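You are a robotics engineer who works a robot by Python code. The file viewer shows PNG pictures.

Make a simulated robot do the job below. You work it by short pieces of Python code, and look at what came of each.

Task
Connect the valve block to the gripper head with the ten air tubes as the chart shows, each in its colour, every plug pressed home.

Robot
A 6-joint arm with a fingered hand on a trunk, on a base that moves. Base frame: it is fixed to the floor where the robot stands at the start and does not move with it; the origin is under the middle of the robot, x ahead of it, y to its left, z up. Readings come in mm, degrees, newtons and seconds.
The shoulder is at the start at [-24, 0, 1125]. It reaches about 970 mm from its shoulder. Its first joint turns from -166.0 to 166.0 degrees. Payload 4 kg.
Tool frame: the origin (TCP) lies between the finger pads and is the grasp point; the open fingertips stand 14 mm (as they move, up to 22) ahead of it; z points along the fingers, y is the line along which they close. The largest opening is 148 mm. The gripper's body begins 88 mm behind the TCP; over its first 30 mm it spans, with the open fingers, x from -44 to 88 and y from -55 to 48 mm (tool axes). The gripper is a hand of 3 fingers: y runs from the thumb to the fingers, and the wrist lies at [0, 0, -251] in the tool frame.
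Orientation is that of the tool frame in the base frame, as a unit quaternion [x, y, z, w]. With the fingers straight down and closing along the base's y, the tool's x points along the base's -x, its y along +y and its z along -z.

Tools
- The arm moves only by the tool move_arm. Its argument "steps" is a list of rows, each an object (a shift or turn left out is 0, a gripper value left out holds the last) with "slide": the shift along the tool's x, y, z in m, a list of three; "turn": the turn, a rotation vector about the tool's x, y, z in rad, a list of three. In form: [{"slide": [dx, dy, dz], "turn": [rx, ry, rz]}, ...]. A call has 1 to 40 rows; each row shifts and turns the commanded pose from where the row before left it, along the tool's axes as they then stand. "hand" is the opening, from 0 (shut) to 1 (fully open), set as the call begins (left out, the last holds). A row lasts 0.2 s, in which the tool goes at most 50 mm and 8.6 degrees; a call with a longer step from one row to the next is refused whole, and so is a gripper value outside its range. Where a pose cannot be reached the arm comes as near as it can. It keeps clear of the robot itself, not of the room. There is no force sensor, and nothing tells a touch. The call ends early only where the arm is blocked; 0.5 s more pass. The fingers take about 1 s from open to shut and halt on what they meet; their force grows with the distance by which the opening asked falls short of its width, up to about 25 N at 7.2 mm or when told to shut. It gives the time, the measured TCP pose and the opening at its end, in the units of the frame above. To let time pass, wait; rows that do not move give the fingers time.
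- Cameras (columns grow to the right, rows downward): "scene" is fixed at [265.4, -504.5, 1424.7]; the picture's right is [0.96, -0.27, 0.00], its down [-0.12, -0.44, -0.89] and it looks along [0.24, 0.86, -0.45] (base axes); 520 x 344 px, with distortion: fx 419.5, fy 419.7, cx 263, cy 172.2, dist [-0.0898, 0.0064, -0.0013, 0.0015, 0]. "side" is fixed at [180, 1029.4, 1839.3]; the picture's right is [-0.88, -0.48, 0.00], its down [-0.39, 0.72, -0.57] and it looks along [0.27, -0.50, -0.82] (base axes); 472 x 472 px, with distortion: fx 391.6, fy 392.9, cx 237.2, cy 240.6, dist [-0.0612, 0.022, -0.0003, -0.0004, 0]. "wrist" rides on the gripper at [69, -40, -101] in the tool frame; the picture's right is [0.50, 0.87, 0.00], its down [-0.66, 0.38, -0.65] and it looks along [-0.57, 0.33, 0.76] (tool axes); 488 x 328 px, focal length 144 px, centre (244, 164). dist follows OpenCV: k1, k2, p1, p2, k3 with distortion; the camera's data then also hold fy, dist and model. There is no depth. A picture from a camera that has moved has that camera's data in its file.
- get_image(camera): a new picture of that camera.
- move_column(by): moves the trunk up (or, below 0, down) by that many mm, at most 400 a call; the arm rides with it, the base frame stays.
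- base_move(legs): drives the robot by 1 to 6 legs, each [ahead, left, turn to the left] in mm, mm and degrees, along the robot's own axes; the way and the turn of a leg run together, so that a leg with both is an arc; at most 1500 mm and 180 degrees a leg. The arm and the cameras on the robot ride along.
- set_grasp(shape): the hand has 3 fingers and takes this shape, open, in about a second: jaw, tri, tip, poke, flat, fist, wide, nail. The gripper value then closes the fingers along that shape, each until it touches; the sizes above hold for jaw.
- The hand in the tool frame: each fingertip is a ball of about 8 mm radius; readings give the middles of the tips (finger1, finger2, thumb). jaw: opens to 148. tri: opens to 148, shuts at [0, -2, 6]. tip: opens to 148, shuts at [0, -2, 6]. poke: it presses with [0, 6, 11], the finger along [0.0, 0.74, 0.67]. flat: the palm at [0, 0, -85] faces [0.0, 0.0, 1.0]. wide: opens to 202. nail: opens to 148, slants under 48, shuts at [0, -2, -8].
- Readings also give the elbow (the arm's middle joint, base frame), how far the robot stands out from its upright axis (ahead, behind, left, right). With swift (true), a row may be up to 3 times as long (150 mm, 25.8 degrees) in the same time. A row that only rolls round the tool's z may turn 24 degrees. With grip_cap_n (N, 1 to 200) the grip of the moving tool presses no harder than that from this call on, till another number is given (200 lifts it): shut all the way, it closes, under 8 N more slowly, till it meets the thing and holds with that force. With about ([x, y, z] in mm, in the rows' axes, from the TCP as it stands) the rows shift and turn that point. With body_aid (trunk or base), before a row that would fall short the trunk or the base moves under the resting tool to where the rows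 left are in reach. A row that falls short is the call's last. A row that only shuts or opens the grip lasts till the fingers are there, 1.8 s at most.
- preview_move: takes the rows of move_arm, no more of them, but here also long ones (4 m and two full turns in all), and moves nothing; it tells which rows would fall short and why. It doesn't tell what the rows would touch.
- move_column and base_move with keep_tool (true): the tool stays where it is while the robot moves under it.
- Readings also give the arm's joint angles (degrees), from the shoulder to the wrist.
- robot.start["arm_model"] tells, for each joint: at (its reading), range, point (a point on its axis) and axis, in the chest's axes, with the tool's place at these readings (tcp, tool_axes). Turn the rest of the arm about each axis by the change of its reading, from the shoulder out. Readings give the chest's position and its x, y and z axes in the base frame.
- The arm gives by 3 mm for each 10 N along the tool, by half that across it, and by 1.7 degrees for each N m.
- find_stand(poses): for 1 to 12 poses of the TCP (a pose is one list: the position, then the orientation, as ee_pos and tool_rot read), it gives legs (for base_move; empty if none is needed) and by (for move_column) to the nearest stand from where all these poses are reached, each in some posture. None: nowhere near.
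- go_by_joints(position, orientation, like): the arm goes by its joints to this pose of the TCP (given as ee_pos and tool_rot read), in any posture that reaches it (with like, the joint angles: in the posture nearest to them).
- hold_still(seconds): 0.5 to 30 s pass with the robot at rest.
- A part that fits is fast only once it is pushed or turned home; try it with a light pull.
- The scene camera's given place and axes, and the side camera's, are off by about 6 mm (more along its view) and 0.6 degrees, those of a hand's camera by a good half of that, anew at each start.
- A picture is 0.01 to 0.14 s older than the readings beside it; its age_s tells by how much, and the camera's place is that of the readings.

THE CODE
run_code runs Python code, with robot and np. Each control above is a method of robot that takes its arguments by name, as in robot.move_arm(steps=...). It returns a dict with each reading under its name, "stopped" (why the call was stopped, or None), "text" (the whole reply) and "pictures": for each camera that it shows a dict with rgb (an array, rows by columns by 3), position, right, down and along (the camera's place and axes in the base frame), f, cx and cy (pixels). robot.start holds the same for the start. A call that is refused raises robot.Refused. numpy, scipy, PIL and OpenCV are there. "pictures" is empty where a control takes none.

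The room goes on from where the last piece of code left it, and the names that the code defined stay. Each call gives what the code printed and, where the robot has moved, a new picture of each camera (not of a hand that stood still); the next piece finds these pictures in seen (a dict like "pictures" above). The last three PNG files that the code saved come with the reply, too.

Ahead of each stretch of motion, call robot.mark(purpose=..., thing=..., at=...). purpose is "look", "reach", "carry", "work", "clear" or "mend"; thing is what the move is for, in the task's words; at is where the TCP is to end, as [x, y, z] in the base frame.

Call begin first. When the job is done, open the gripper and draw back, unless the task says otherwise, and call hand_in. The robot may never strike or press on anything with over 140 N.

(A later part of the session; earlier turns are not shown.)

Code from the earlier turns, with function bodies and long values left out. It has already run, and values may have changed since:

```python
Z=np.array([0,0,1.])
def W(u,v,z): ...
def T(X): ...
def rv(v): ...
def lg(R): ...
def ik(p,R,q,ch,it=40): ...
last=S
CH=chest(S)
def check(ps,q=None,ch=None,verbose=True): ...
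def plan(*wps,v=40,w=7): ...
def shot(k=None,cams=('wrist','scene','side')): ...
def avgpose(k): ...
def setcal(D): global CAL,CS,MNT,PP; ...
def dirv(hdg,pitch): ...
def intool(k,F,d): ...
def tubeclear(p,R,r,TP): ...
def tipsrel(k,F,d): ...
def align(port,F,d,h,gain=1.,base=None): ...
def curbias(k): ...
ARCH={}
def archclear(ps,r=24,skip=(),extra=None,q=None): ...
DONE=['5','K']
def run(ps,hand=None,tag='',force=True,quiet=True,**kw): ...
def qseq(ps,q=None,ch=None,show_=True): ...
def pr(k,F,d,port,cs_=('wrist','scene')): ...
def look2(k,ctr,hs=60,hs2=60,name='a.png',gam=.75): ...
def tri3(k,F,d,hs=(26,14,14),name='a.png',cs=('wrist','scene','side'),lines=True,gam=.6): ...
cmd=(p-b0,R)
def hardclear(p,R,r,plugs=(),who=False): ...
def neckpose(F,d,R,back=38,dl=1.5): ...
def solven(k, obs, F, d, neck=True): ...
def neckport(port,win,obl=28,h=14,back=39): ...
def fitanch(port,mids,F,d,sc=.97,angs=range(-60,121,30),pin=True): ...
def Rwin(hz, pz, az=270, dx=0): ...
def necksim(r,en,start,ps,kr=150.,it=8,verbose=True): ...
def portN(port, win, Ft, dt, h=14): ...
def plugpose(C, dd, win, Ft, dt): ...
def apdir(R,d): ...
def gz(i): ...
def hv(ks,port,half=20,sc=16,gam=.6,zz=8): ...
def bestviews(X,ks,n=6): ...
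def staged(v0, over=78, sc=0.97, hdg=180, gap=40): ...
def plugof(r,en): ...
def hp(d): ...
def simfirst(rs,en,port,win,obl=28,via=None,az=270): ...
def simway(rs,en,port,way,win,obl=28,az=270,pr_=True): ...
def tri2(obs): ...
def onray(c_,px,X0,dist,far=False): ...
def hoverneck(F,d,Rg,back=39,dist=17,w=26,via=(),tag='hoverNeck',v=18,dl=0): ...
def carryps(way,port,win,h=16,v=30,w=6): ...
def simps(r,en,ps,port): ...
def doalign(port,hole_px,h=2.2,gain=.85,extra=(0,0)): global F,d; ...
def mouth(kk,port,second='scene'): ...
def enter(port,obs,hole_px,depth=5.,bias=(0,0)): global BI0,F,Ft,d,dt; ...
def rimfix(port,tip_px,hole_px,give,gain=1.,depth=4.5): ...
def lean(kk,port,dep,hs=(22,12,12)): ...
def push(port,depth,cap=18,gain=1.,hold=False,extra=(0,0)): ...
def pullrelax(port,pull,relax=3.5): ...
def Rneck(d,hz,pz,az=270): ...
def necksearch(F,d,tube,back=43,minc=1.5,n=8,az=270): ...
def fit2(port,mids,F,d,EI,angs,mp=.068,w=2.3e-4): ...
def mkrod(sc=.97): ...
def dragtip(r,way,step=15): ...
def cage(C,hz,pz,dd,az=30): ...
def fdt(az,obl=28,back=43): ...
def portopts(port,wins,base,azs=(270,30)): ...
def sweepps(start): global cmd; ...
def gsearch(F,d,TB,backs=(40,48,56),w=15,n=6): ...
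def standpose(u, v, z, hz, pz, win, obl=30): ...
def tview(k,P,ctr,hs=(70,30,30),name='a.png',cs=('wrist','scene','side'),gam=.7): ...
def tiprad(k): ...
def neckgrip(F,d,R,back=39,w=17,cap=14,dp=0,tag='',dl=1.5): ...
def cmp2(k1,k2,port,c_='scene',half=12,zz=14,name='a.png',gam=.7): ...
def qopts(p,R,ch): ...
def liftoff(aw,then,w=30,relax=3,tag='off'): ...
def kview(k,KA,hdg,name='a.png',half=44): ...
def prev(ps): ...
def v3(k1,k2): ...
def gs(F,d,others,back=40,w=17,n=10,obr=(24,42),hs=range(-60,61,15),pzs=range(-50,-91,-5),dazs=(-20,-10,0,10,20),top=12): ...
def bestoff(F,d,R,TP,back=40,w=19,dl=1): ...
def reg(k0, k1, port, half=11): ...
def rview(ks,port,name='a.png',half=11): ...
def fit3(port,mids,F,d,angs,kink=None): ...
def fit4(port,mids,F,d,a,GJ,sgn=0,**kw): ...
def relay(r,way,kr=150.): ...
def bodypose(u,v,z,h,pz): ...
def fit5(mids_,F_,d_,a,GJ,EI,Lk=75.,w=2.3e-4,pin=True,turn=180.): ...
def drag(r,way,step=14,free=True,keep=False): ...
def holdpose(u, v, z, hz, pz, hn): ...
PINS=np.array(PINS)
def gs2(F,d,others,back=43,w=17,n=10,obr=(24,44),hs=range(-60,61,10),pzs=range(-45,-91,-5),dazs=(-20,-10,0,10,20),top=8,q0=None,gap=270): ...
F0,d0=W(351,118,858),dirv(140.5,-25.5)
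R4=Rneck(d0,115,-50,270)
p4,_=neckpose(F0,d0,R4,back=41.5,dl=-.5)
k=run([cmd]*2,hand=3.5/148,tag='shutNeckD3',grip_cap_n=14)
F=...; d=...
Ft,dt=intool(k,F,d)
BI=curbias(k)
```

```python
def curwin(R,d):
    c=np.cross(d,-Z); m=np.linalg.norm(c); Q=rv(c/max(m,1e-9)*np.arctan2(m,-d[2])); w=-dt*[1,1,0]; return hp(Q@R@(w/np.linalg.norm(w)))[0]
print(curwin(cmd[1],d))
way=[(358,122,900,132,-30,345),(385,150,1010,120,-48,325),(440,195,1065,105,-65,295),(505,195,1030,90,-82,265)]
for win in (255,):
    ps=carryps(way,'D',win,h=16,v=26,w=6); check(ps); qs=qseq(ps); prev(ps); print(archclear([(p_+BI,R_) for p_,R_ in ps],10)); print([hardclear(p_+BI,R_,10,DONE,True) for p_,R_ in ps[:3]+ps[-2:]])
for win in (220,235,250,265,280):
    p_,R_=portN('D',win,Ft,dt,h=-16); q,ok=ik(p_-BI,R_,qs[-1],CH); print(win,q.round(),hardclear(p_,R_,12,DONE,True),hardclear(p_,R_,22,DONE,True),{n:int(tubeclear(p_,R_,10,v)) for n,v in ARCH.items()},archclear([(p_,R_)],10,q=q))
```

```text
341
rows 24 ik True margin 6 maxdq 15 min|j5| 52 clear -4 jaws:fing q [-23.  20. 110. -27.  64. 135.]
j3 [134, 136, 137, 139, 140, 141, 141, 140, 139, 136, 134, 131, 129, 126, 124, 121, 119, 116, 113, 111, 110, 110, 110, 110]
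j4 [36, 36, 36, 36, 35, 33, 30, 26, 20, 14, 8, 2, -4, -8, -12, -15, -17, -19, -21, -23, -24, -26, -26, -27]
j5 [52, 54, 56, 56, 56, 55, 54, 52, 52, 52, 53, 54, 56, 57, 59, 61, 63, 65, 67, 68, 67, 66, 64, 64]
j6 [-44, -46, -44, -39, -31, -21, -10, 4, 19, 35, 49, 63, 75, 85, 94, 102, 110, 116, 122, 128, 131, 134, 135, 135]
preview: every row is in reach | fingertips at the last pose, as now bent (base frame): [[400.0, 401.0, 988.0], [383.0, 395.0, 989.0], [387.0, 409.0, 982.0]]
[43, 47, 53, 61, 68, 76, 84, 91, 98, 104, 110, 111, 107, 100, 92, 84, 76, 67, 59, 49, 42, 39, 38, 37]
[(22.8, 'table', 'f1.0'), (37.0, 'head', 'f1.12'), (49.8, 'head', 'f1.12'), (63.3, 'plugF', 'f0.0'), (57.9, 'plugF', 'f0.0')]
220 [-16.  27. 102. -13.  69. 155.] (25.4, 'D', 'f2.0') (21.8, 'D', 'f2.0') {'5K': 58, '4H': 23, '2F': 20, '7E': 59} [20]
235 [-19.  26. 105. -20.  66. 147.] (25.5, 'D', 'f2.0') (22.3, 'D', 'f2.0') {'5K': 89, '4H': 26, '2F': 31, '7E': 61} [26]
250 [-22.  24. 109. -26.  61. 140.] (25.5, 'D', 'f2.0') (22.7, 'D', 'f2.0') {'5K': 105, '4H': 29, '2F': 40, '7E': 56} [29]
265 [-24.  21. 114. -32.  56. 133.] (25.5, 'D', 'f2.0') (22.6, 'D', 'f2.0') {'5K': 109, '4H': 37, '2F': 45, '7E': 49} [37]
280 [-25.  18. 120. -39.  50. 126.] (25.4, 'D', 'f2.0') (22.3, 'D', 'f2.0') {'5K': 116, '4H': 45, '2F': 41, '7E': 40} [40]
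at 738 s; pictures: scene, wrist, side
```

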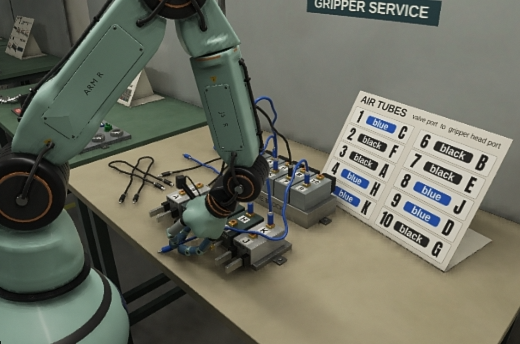

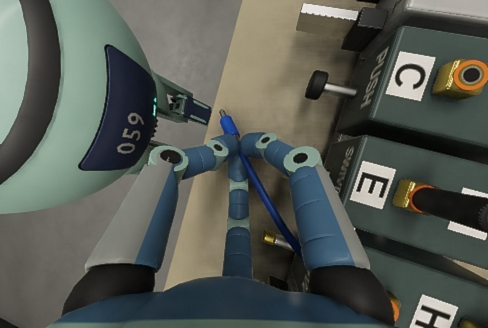

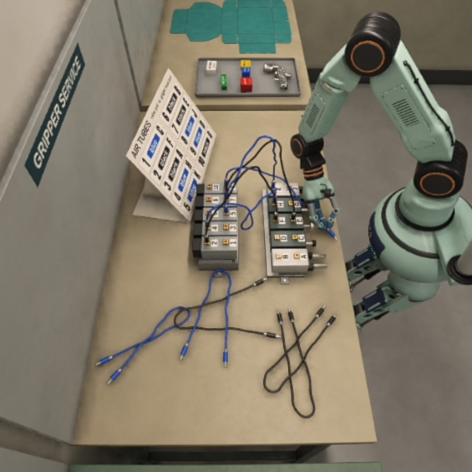

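```python
robot.mark(purpose='carry',thing='blue tube from port 9 to port D',at=[float(x) for x in ps[-1][0]])
psD=ps; k=run(ps[:16],tag='carryD1'); k=shot(); print(last['fingertips'])
p,R=avgpose(k); F,d=p+R@Ft,R@dt; print(T(F).round(),hp(d))
look2(k,(520,60,1020),hs=60,hs2=80); tri3(k,F,d,hs=(40,16,16),name='b.png',lines=True)
```

```text
t=741.5 stop: None TCP(uvz) [ 470.61  184.73 1099.  ] err(uvz) [ 6.58  0.13 -5.53] rot [ 0.02 -0.33  0.19] w 1.6 [[9.9, 6.1, 7.0], [-9.6, 7.2, 7.0], [-1.4, -9.3, 5.5]] q [-24.  -6. 121. -15.  60. 102.]
[[9.9, 6.1, 7.0], [-9.6, 7.2, 7.0], [-1.4, -9.3, 5.5]]
[ 470.  197. 1054.] (97, -73)
wrist {'tip': (221.4, 111.1), 'front': (225.2, 119.8), 'rear': (232.7, 137.0), 'end': (235.2, 142.6)}
scene {'tip': (177.0, 148.4), 'front': (177.6, 143.4), 'rear': (178.7, 134.6), 'end': (179.1, 132.0)}
side {'tip': (308.1, 220.8), 'front': (308.5, 216.4), 'rear': (309.3, 208.5), 'end': (309.5, 206.2)}
at 742 s; pictures: scene, wrist, side, a.png, b.png
```

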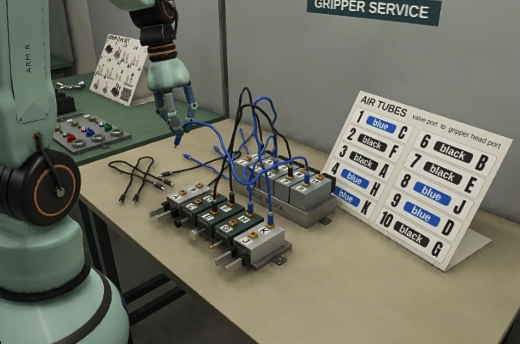

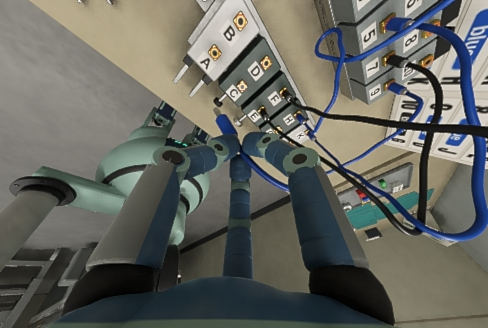

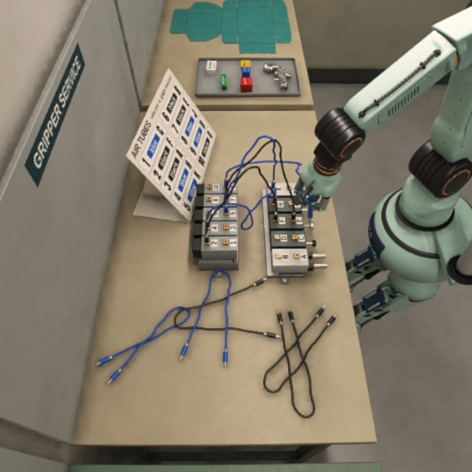

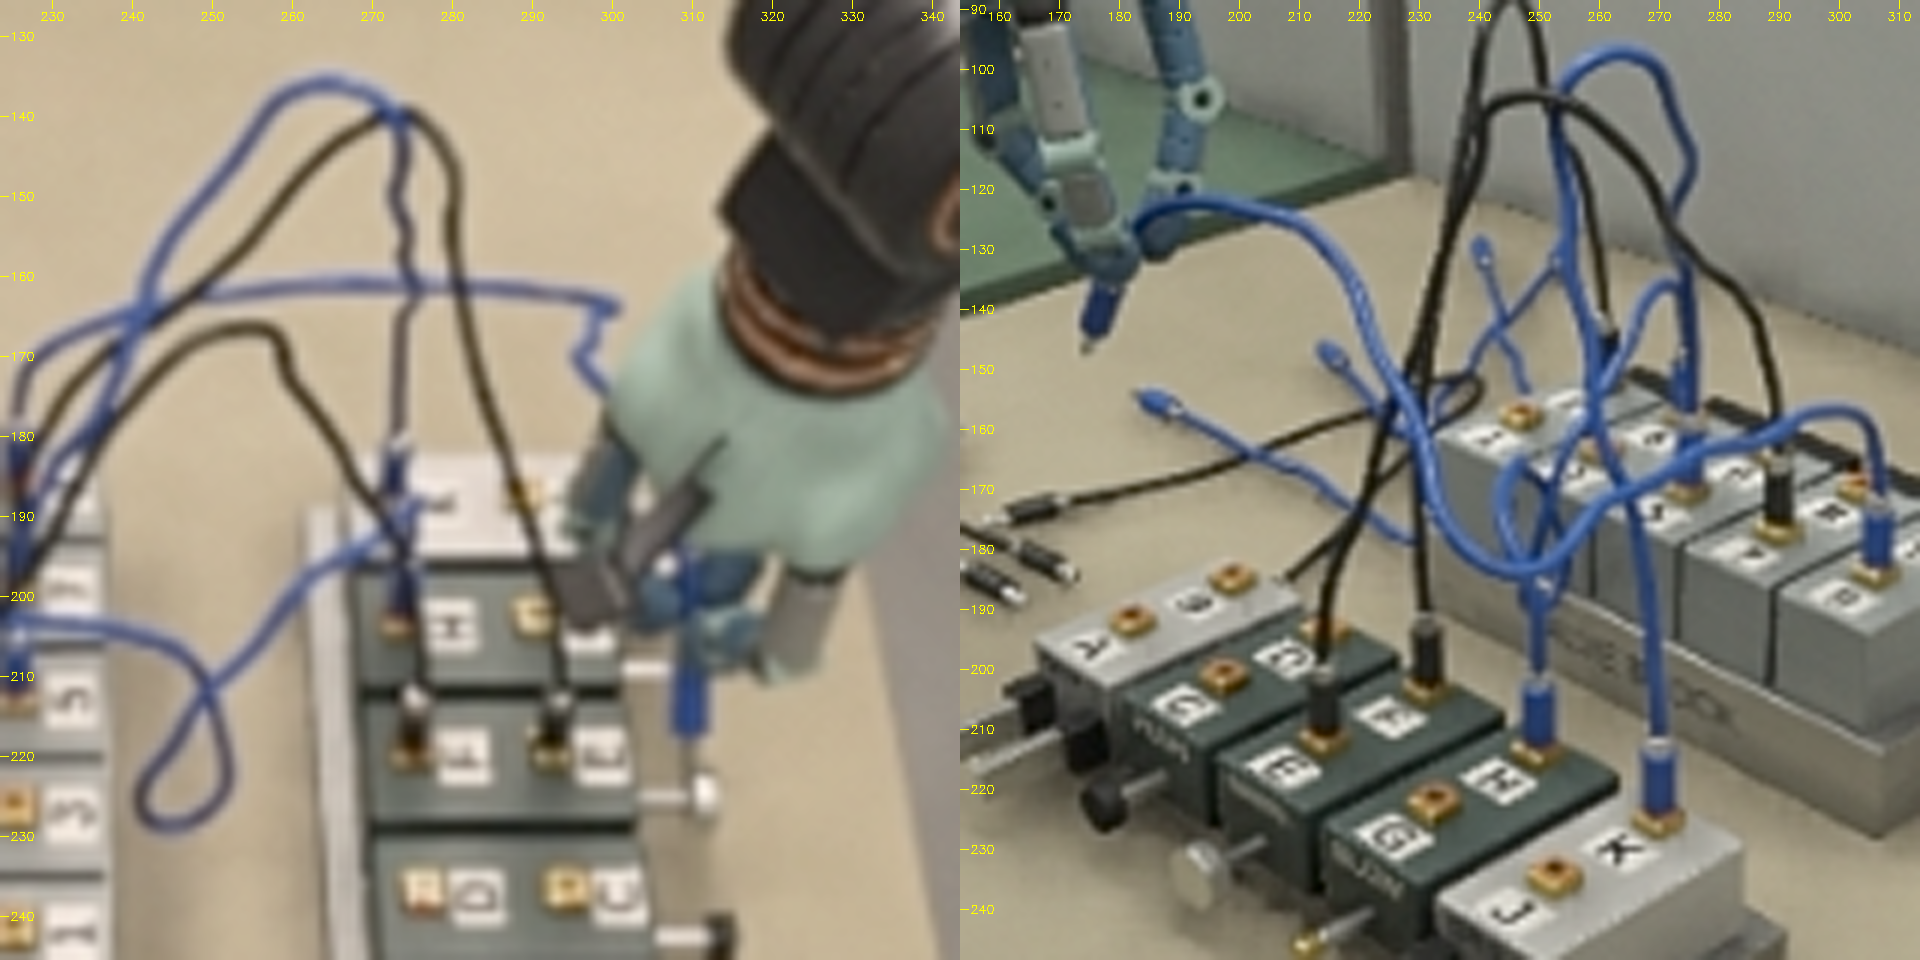

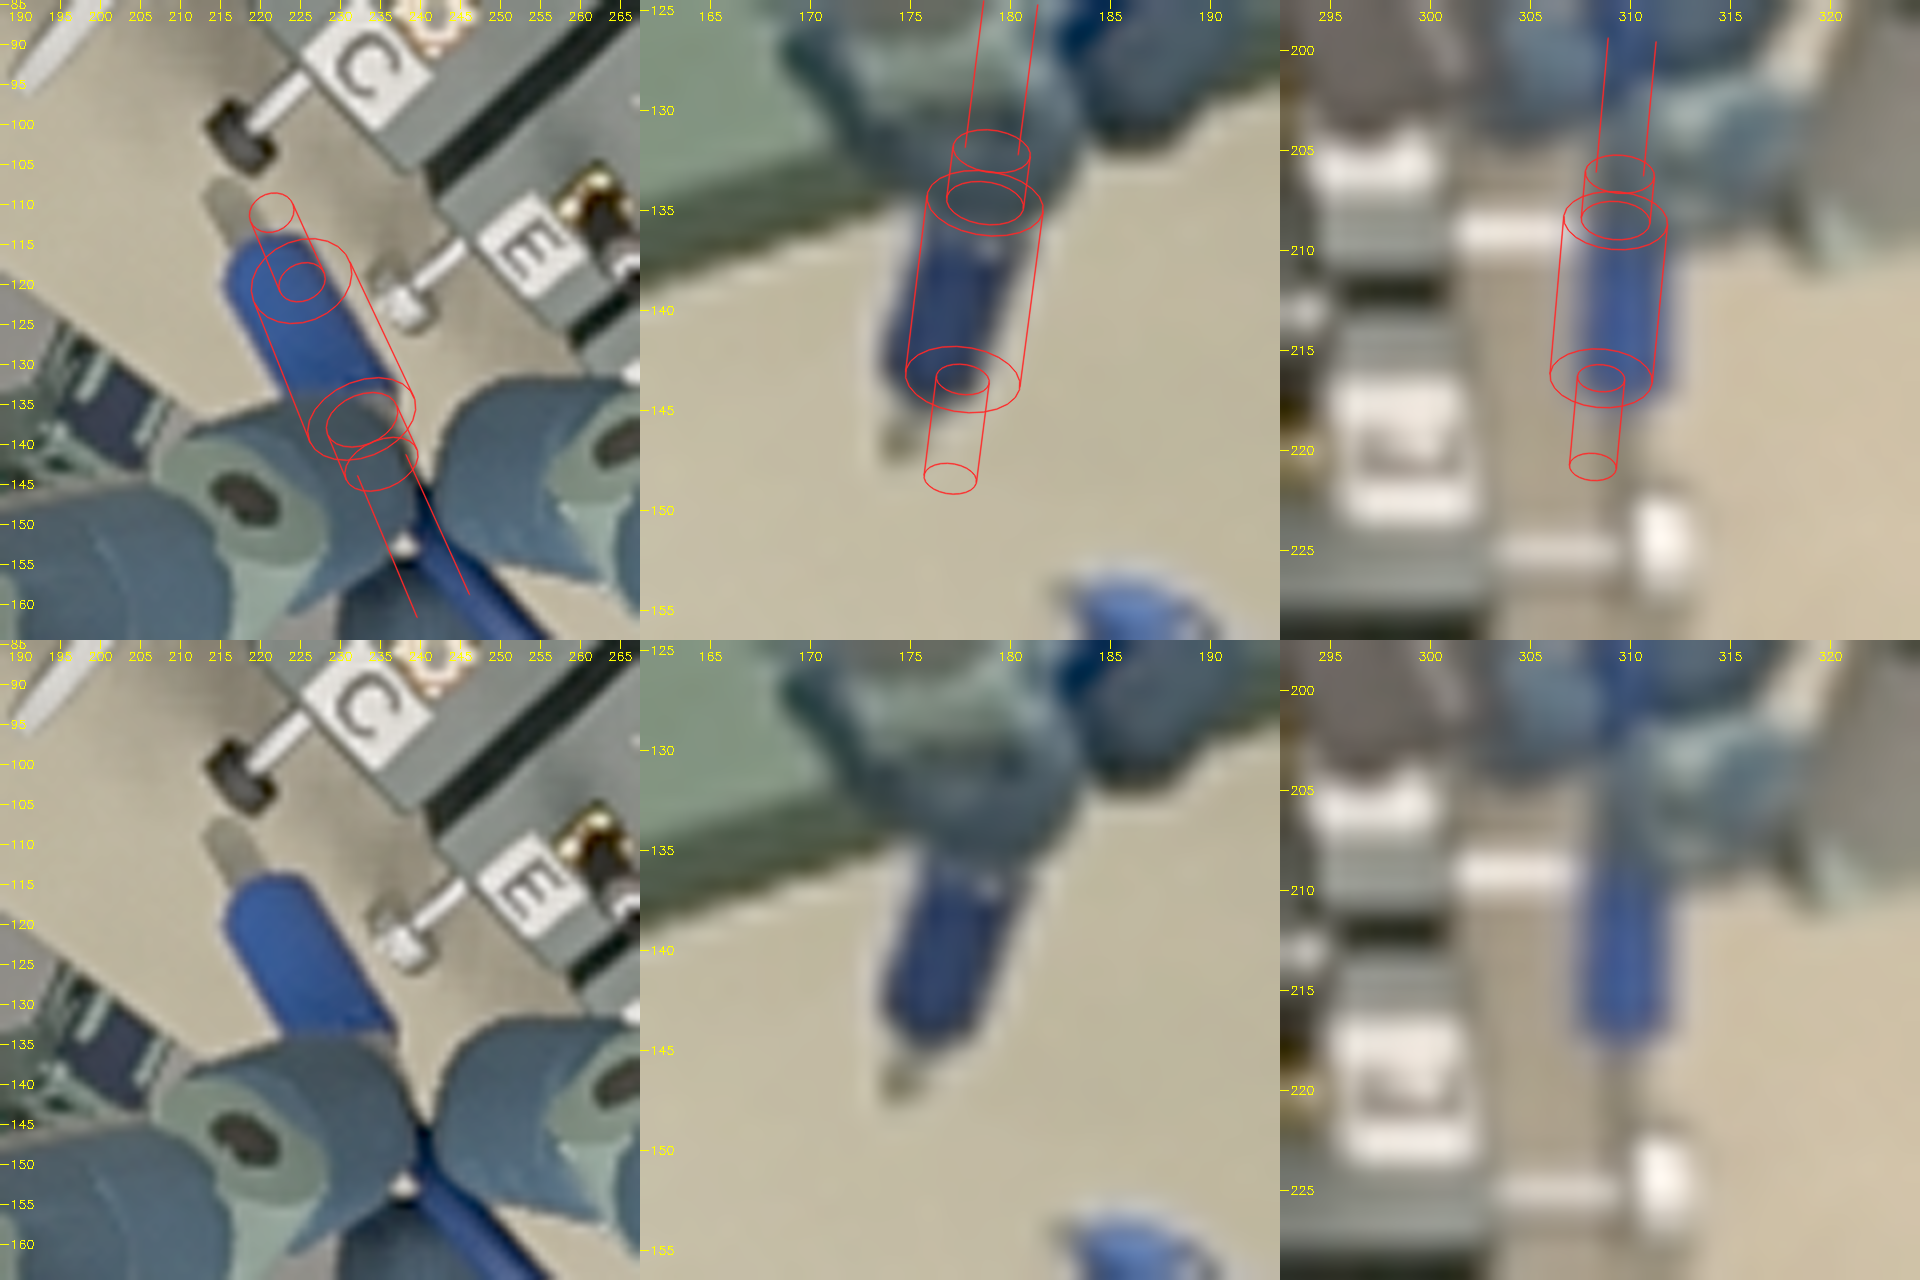

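```python
F,d=solven(k,[('wrist','tip',(215.8,109.3)),('wrist','front',(221.5,119)),('scene','front',(176.2,142.8)),('scene','tip',(174.4,146.8),.4),('side','front',(309.7,215.7)),('side','rear',(309.7,208.5),(.4,2))],F,d); print(T(F).round(1),hp(d))
Ft,dt=intool(k,F,d); BI=curbias(k)
ps=carryps([(512,190,1010,90,-83,262)],'D',248,h=15,v=22,w=5); check(ps); print(archclear([(p_+BI,R_) for p_,R_ in ps],10))
robot.mark(purpose='carry',thing='blue tube from port 9 to port D',at=[float(x) for x in ps[-1][0]])
k=run(ps,tag='carryD2'); k=shot(); print(last['fingertips'])
p,R=avgpose(k); F,d=p+R@Ft,R@dt; print(T(F).round(),hp(d))
tri3(k,F,d,hs=(30,16,16),name='b.png',lines=True); pr(k,F,d,'D',('wrist',))
```

```text
res [ 0.2  0.9  0.5  1.3 -0.3 -1.   0.8 -0.2 -0.9  4.1 -0.1 -0.2 -0.1  0.8  0.4] back 41.2
[ 468.4  200.4 1056.3] (97, -61)
in tool F [  3.24 -23.02  39.63] d [ 0.11 -0.61  0.78] a' 51 az -80
rows 11 ik True margin 27 maxdq 6 min|j5| 62 clear 70 head:fing q [-25.  28. 101. -29.  77. 143.]
[82, 78, 74, 71, 67, 64, 60, 56, 49, 45, 43]
t=744.5 stop: None TCP(uvz) [542.4  164.51 989.3 ] err(uvz) [ 7.94 -1.16 -3.95] rot [-0.17 -0.42  0.28] w 1.7 [[9.9, 4.9, 6.6], [-9.4, 6.3, 7.0], [-1.4, -9.3, 5.5]] q [-25.  29.  99. -29.  77. 142.]
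[[9.9, 4.9, 6.6], [-9.4, 6.3, 7.0], [-1.4, -9.3, 5.5]]
[539. 159. 944.] (334, -90)
wrist {'tip': (215.9, 109.7), 'front': (221.7, 119.7), 'rear': (232.8, 138.5), 'end': (236.2, 144.4)}
scene {'tip': (214.9, 186.8), 'front': (214.5, 181.8), 'rear': (213.9, 172.9), 'end': (213.7, 170.3)}
side {'tip': (276.6, 232.7), 'front': (277.0, 229.8), 'rear': (277.8, 224.7), 'end': (278.1, 223.2)}
wrist {'tip': (215.9, 109.7), 'front': (221.7, 119.7), 'rear': (232.8, 138.5), 'end': (236.2, 144.4)} hole [208.1  99.9]
at 745 s; pictures: scene, wrist, side, b.png
```

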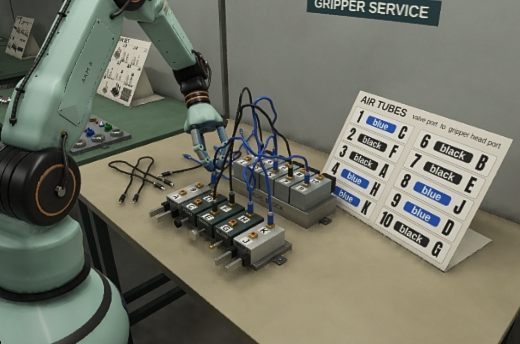

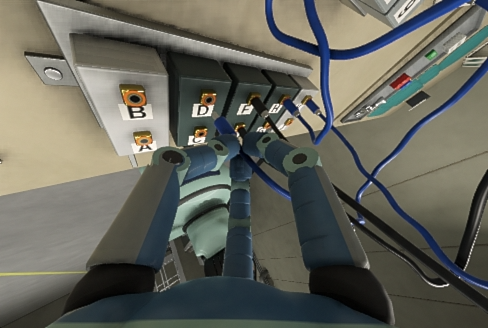

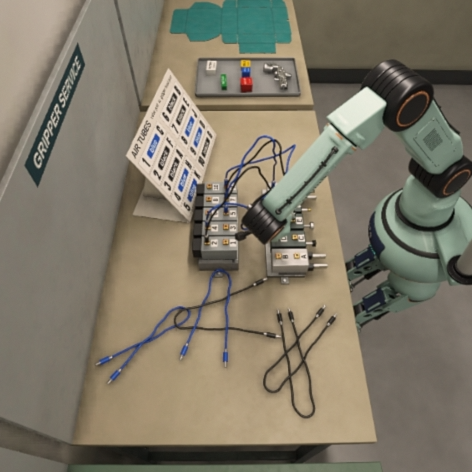

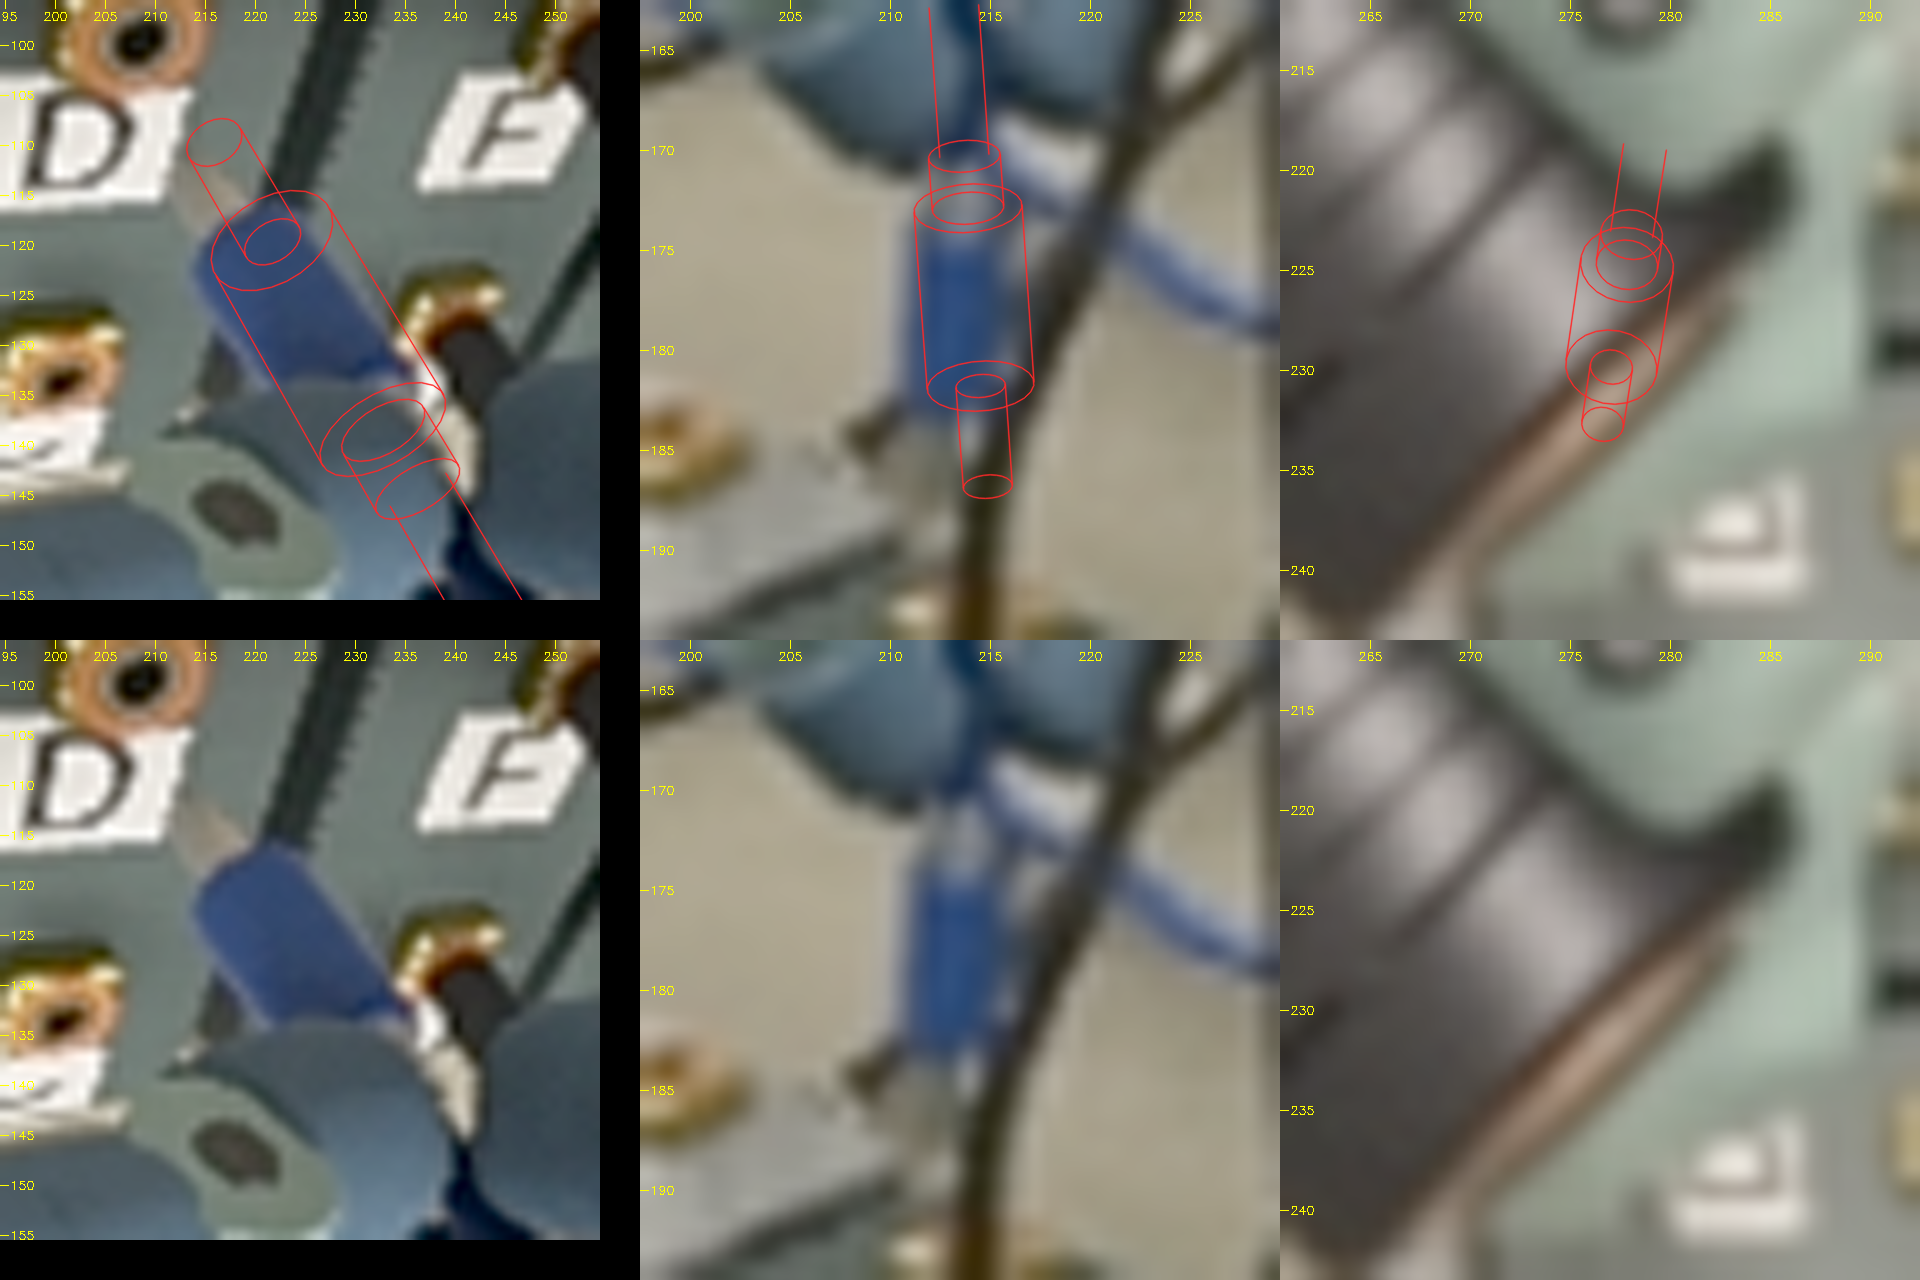

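```python
F,d=solven(k,[('wrist','tip',(213.7,112.8)),('wrist','front',(219.7,121.2)),('wrist','rear',(231.5,137.5),1.),('scene','front',(212.9,182.2)),('scene','tip',(212.4,187.2),(.3,.6)),('scene','rear',(213.6,173.6),(.3,.6))],F,d); print((T(F)-T(PP['D'])).round(1),T(d).round(2))
Ft,dt=intool(k,F,d); BI=curbias(k)
tri3(k,F,d,hs=(30,16),cs=('wrist','scene'),name='b.png',lines=True)
p_,R_=align('D',F,d,2.2,.85); print(T(p_-cmd[0]).round(1),np.degrees(np.linalg.norm(lg(R_@cmd[1].T))),hp(R_[:,2]))
```

```text
res [-0.9  0.7 -0.6  0.7 -0.2  0.3  1.   0.6  1.8  0.7  0.1 -0.7 -0.5  0.2  0.1] back 42.0
[-2.1 -0.  29.5] [-0.12  0.01 -0.99]
in tool F [ -0.04 -24.14  40.35] d [-0.02 -0.6   0.8 ] a' 53 az -92
wrist {'tip': (213.3, 113.1), 'front': (219.4, 121.5), 'rear': (231.3, 137.8), 'end': (235.1, 143.0)}
scene {'tip': (212.9, 187.6), 'front': (213.2, 182.4), 'rear': (213.6, 173.2), 'end': (213.8, 170.5)}
[ -2.9   0.3 -13.7] 6.046835795119965 (256, -53)
at 745 s; pictures: b.png
```

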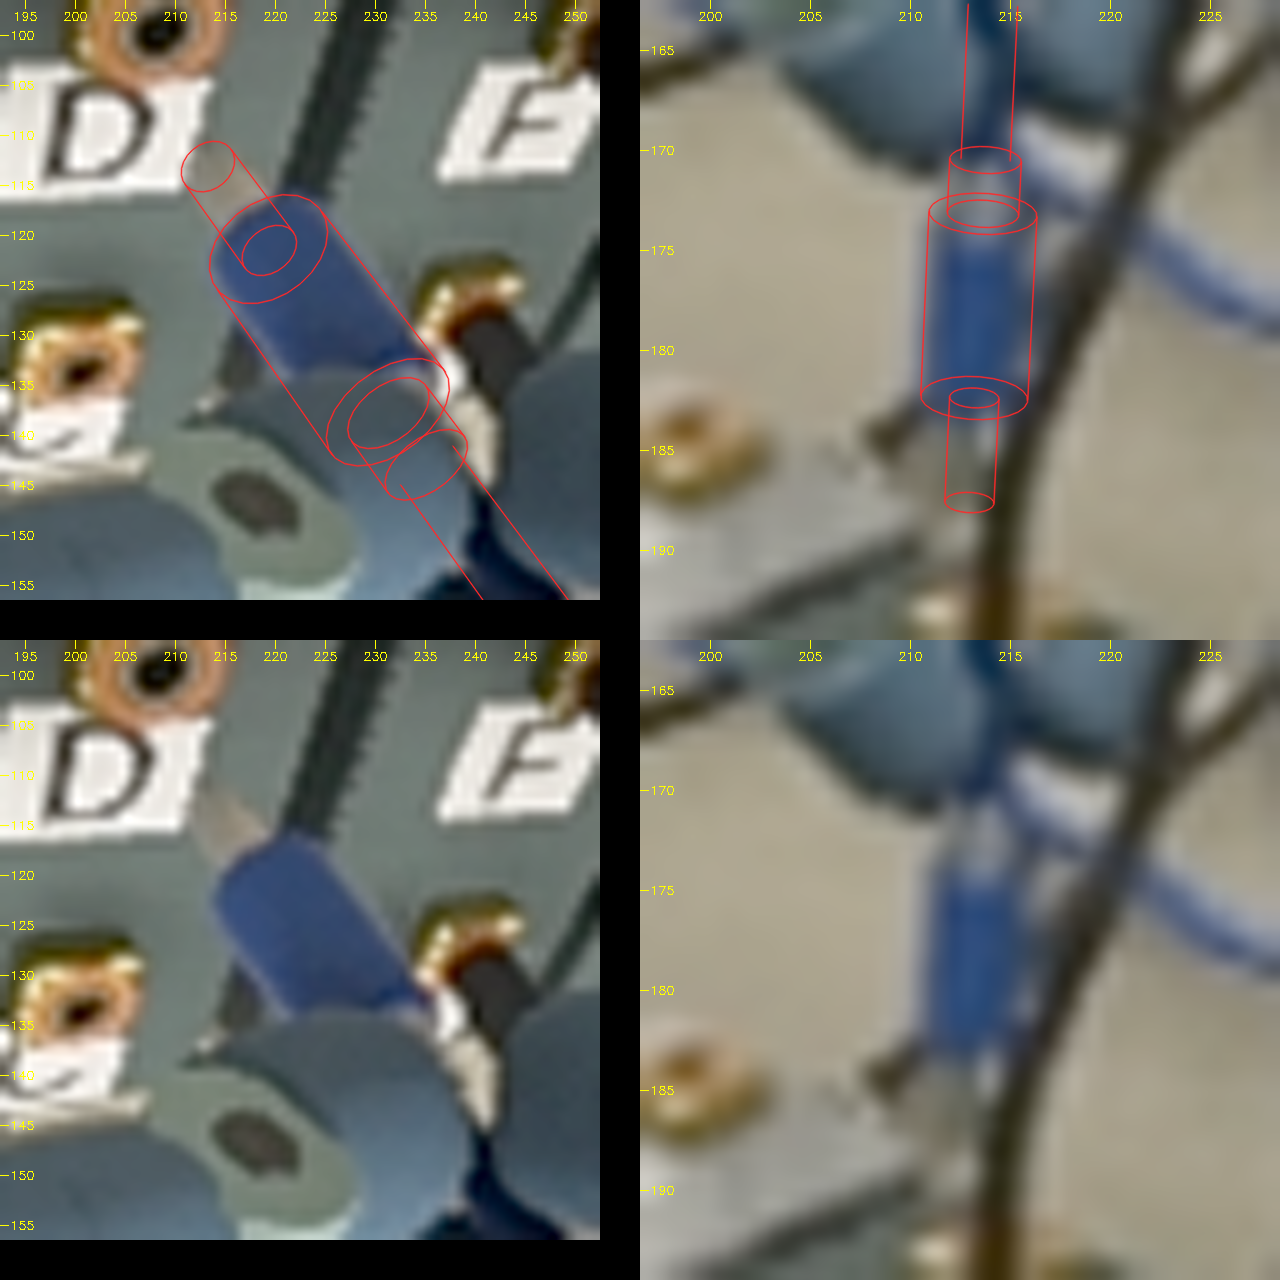

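```python
k=doalign('D',(208.3,99.6),h=2.5); k=shot(); print(last['fingertips'])
tri3(k,F,d,hs=(22,12),cs=('wrist','scene'),name='b.png',lines=True); pr(k,F,d,'D'); rview([k],'D',name='c.png')
```

```text
hole [ 0.4 -0.2  0. ]
t=746.2 stop: None TCP(uvz) [539.81 167.45 976.2 ] err(uvz) [ 8.01  1.61 -3.62] rot [-0.03  0.05 -0.2 ] w 1.7 [[9.9, 4.9, 6.6], [-9.4, 6.3, 7.0], [-1.4, -9.3, 5.5]] q [-26.  28. 104. -32.  71. 149.]
tip [-0.2  1.9  0.9] [-0.03  0.   -1.  ]
wrist {'tip': (213.3, 113.1), 'front': (219.4, 121.5), 'rear': (231.3, 137.8), 'end': (235.1, 143.0)} hole [214.6 112.4]
scene {'tip': (214.0, 192.0), 'front': (213.8, 187.0), 'rear': (213.4, 178.2), 'end': (213.3, 175.6)} hole [214.5 192.6]
[[9.9, 4.9, 6.6], [-9.4, 6.3, 7.0], [-1.4, -9.3, 5.5]]
wrist {'tip': (213.3, 113.1), 'front': (219.4, 121.5), 'rear': (231.3, 137.8), 'end': (235.1, 143.0)}
scene {'tip': (214.0, 192.0), 'front': (213.8, 187.0), 'rear': (213.4, 178.2), 'end': (213.3, 175.6)}
wrist {'tip': (213.3, 113.1), 'front': (219.4, 121.5), 'rear': (231.3, 137.8), 'end': (235.1, 143.0)} hole [214.6 112.4]
scene {'tip': (214.0, 192.0), 'front': (213.8, 187.0), 'rear': (213.4, 178.2), 'end': (213.3, 175.6)} hole [214.5 192.6]
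parallax per mm of height (u,v) [-0.75 -0.63]
at 746 s; pictures: scene, wrist, side, a.png, b.png, c.png
```

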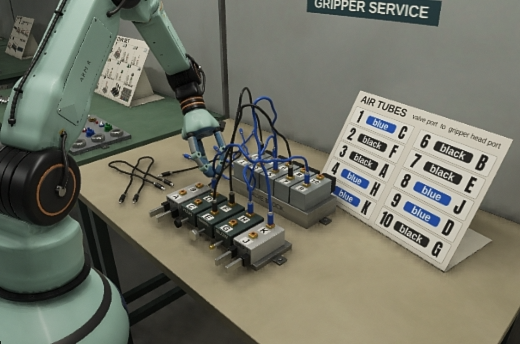

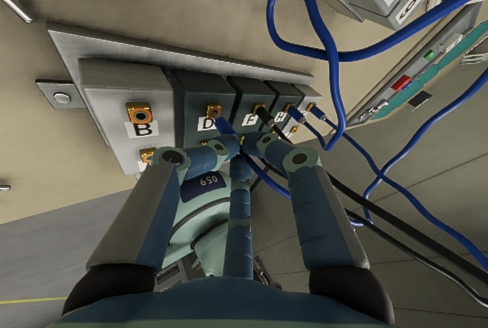

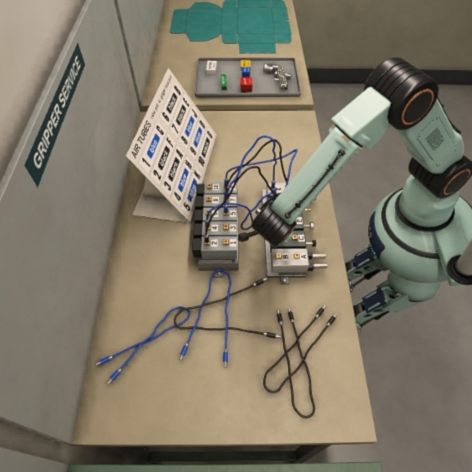

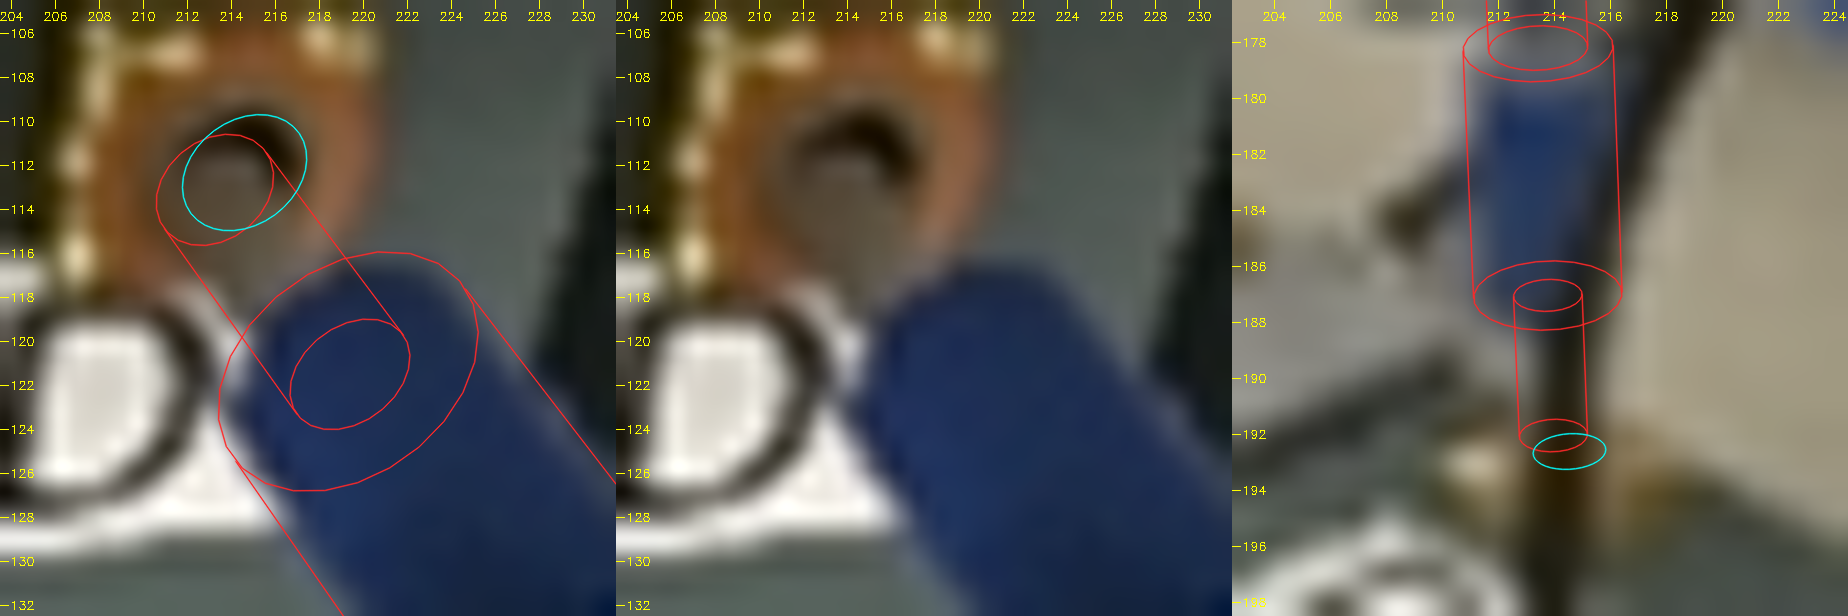

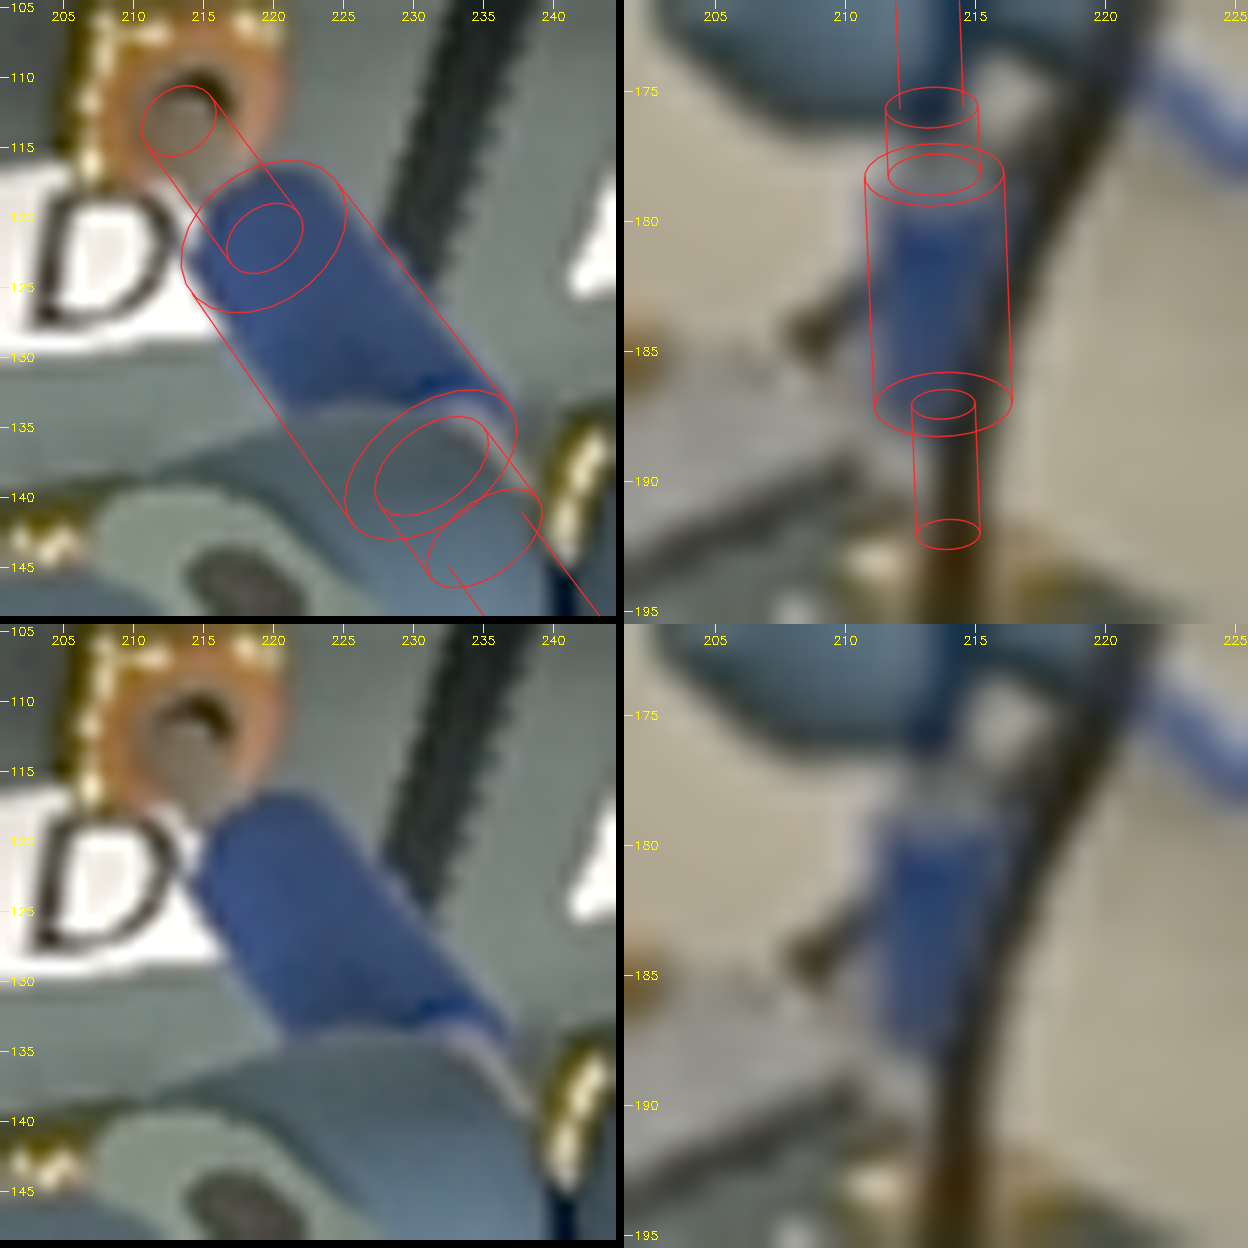

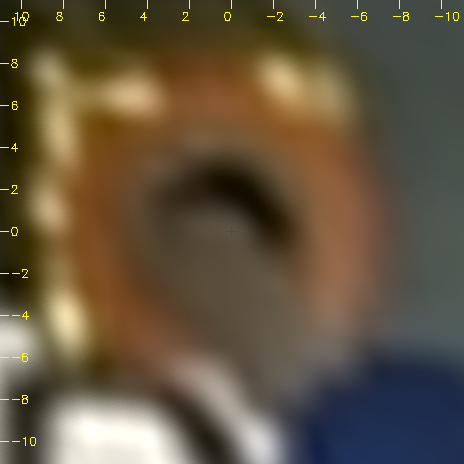

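```python
k0=k
k=enter('D',[('wrist','tip',(213.6,113.6)),('wrist','front',(219.6,121.6)),('wrist','rear',(231.5,137.5),1.),('scene','front',(213.7,186.9)),('scene','rear',(213.5,178.2),(.3,.6))],(214.3,112.2),depth=5.)
rview([k0,k],'D',name='b.png'); cmp2(k0,k,'D',name='c.png')
```

```text
res [-0.1 -0.2  0.   0.3 -0.1  0.3  0.2  0.3 -0.1 -0.2 -0.7 -0.1  0. ] back 41.8
in tool F [ -0.09 -23.89  40.25] d [-0.03 -0.59  0.81] a' 54 az -93
hole [0.2 0.4 0. ] shift [ 0.6 -1.3  0. ] h 1.1 [-0.04 -0.01 -1.  ]
t=747.3 stop: None TCP(uvz) [540.27 163.98 970.1 ] err(uvz) [ 7.84 -0.52 -3.58] rot [-0.03  0.05 -0.2 ] w 1.8 [[9.7, 6.1, 6.9], [-10.0, 7.3, 6.8], [-1.4, -9.3, 5.5]] q [-26.  29. 104. -32.  71. 150.]
give [-0.5 -0.8  0.8]
parallax per mm of height (u,v) [-0.78 -0.64]
{0: [214.5, 192.6], 10: [214.3, 189.1], 14: [214.2, 187.6], 24.3: [214.0, 183.9], 34.3: [213.7, 180.3], 38.3: [213.6, 178.9]}
at 747 s; pictures: scene, wrist, side, a.png, b.png, c.png
```

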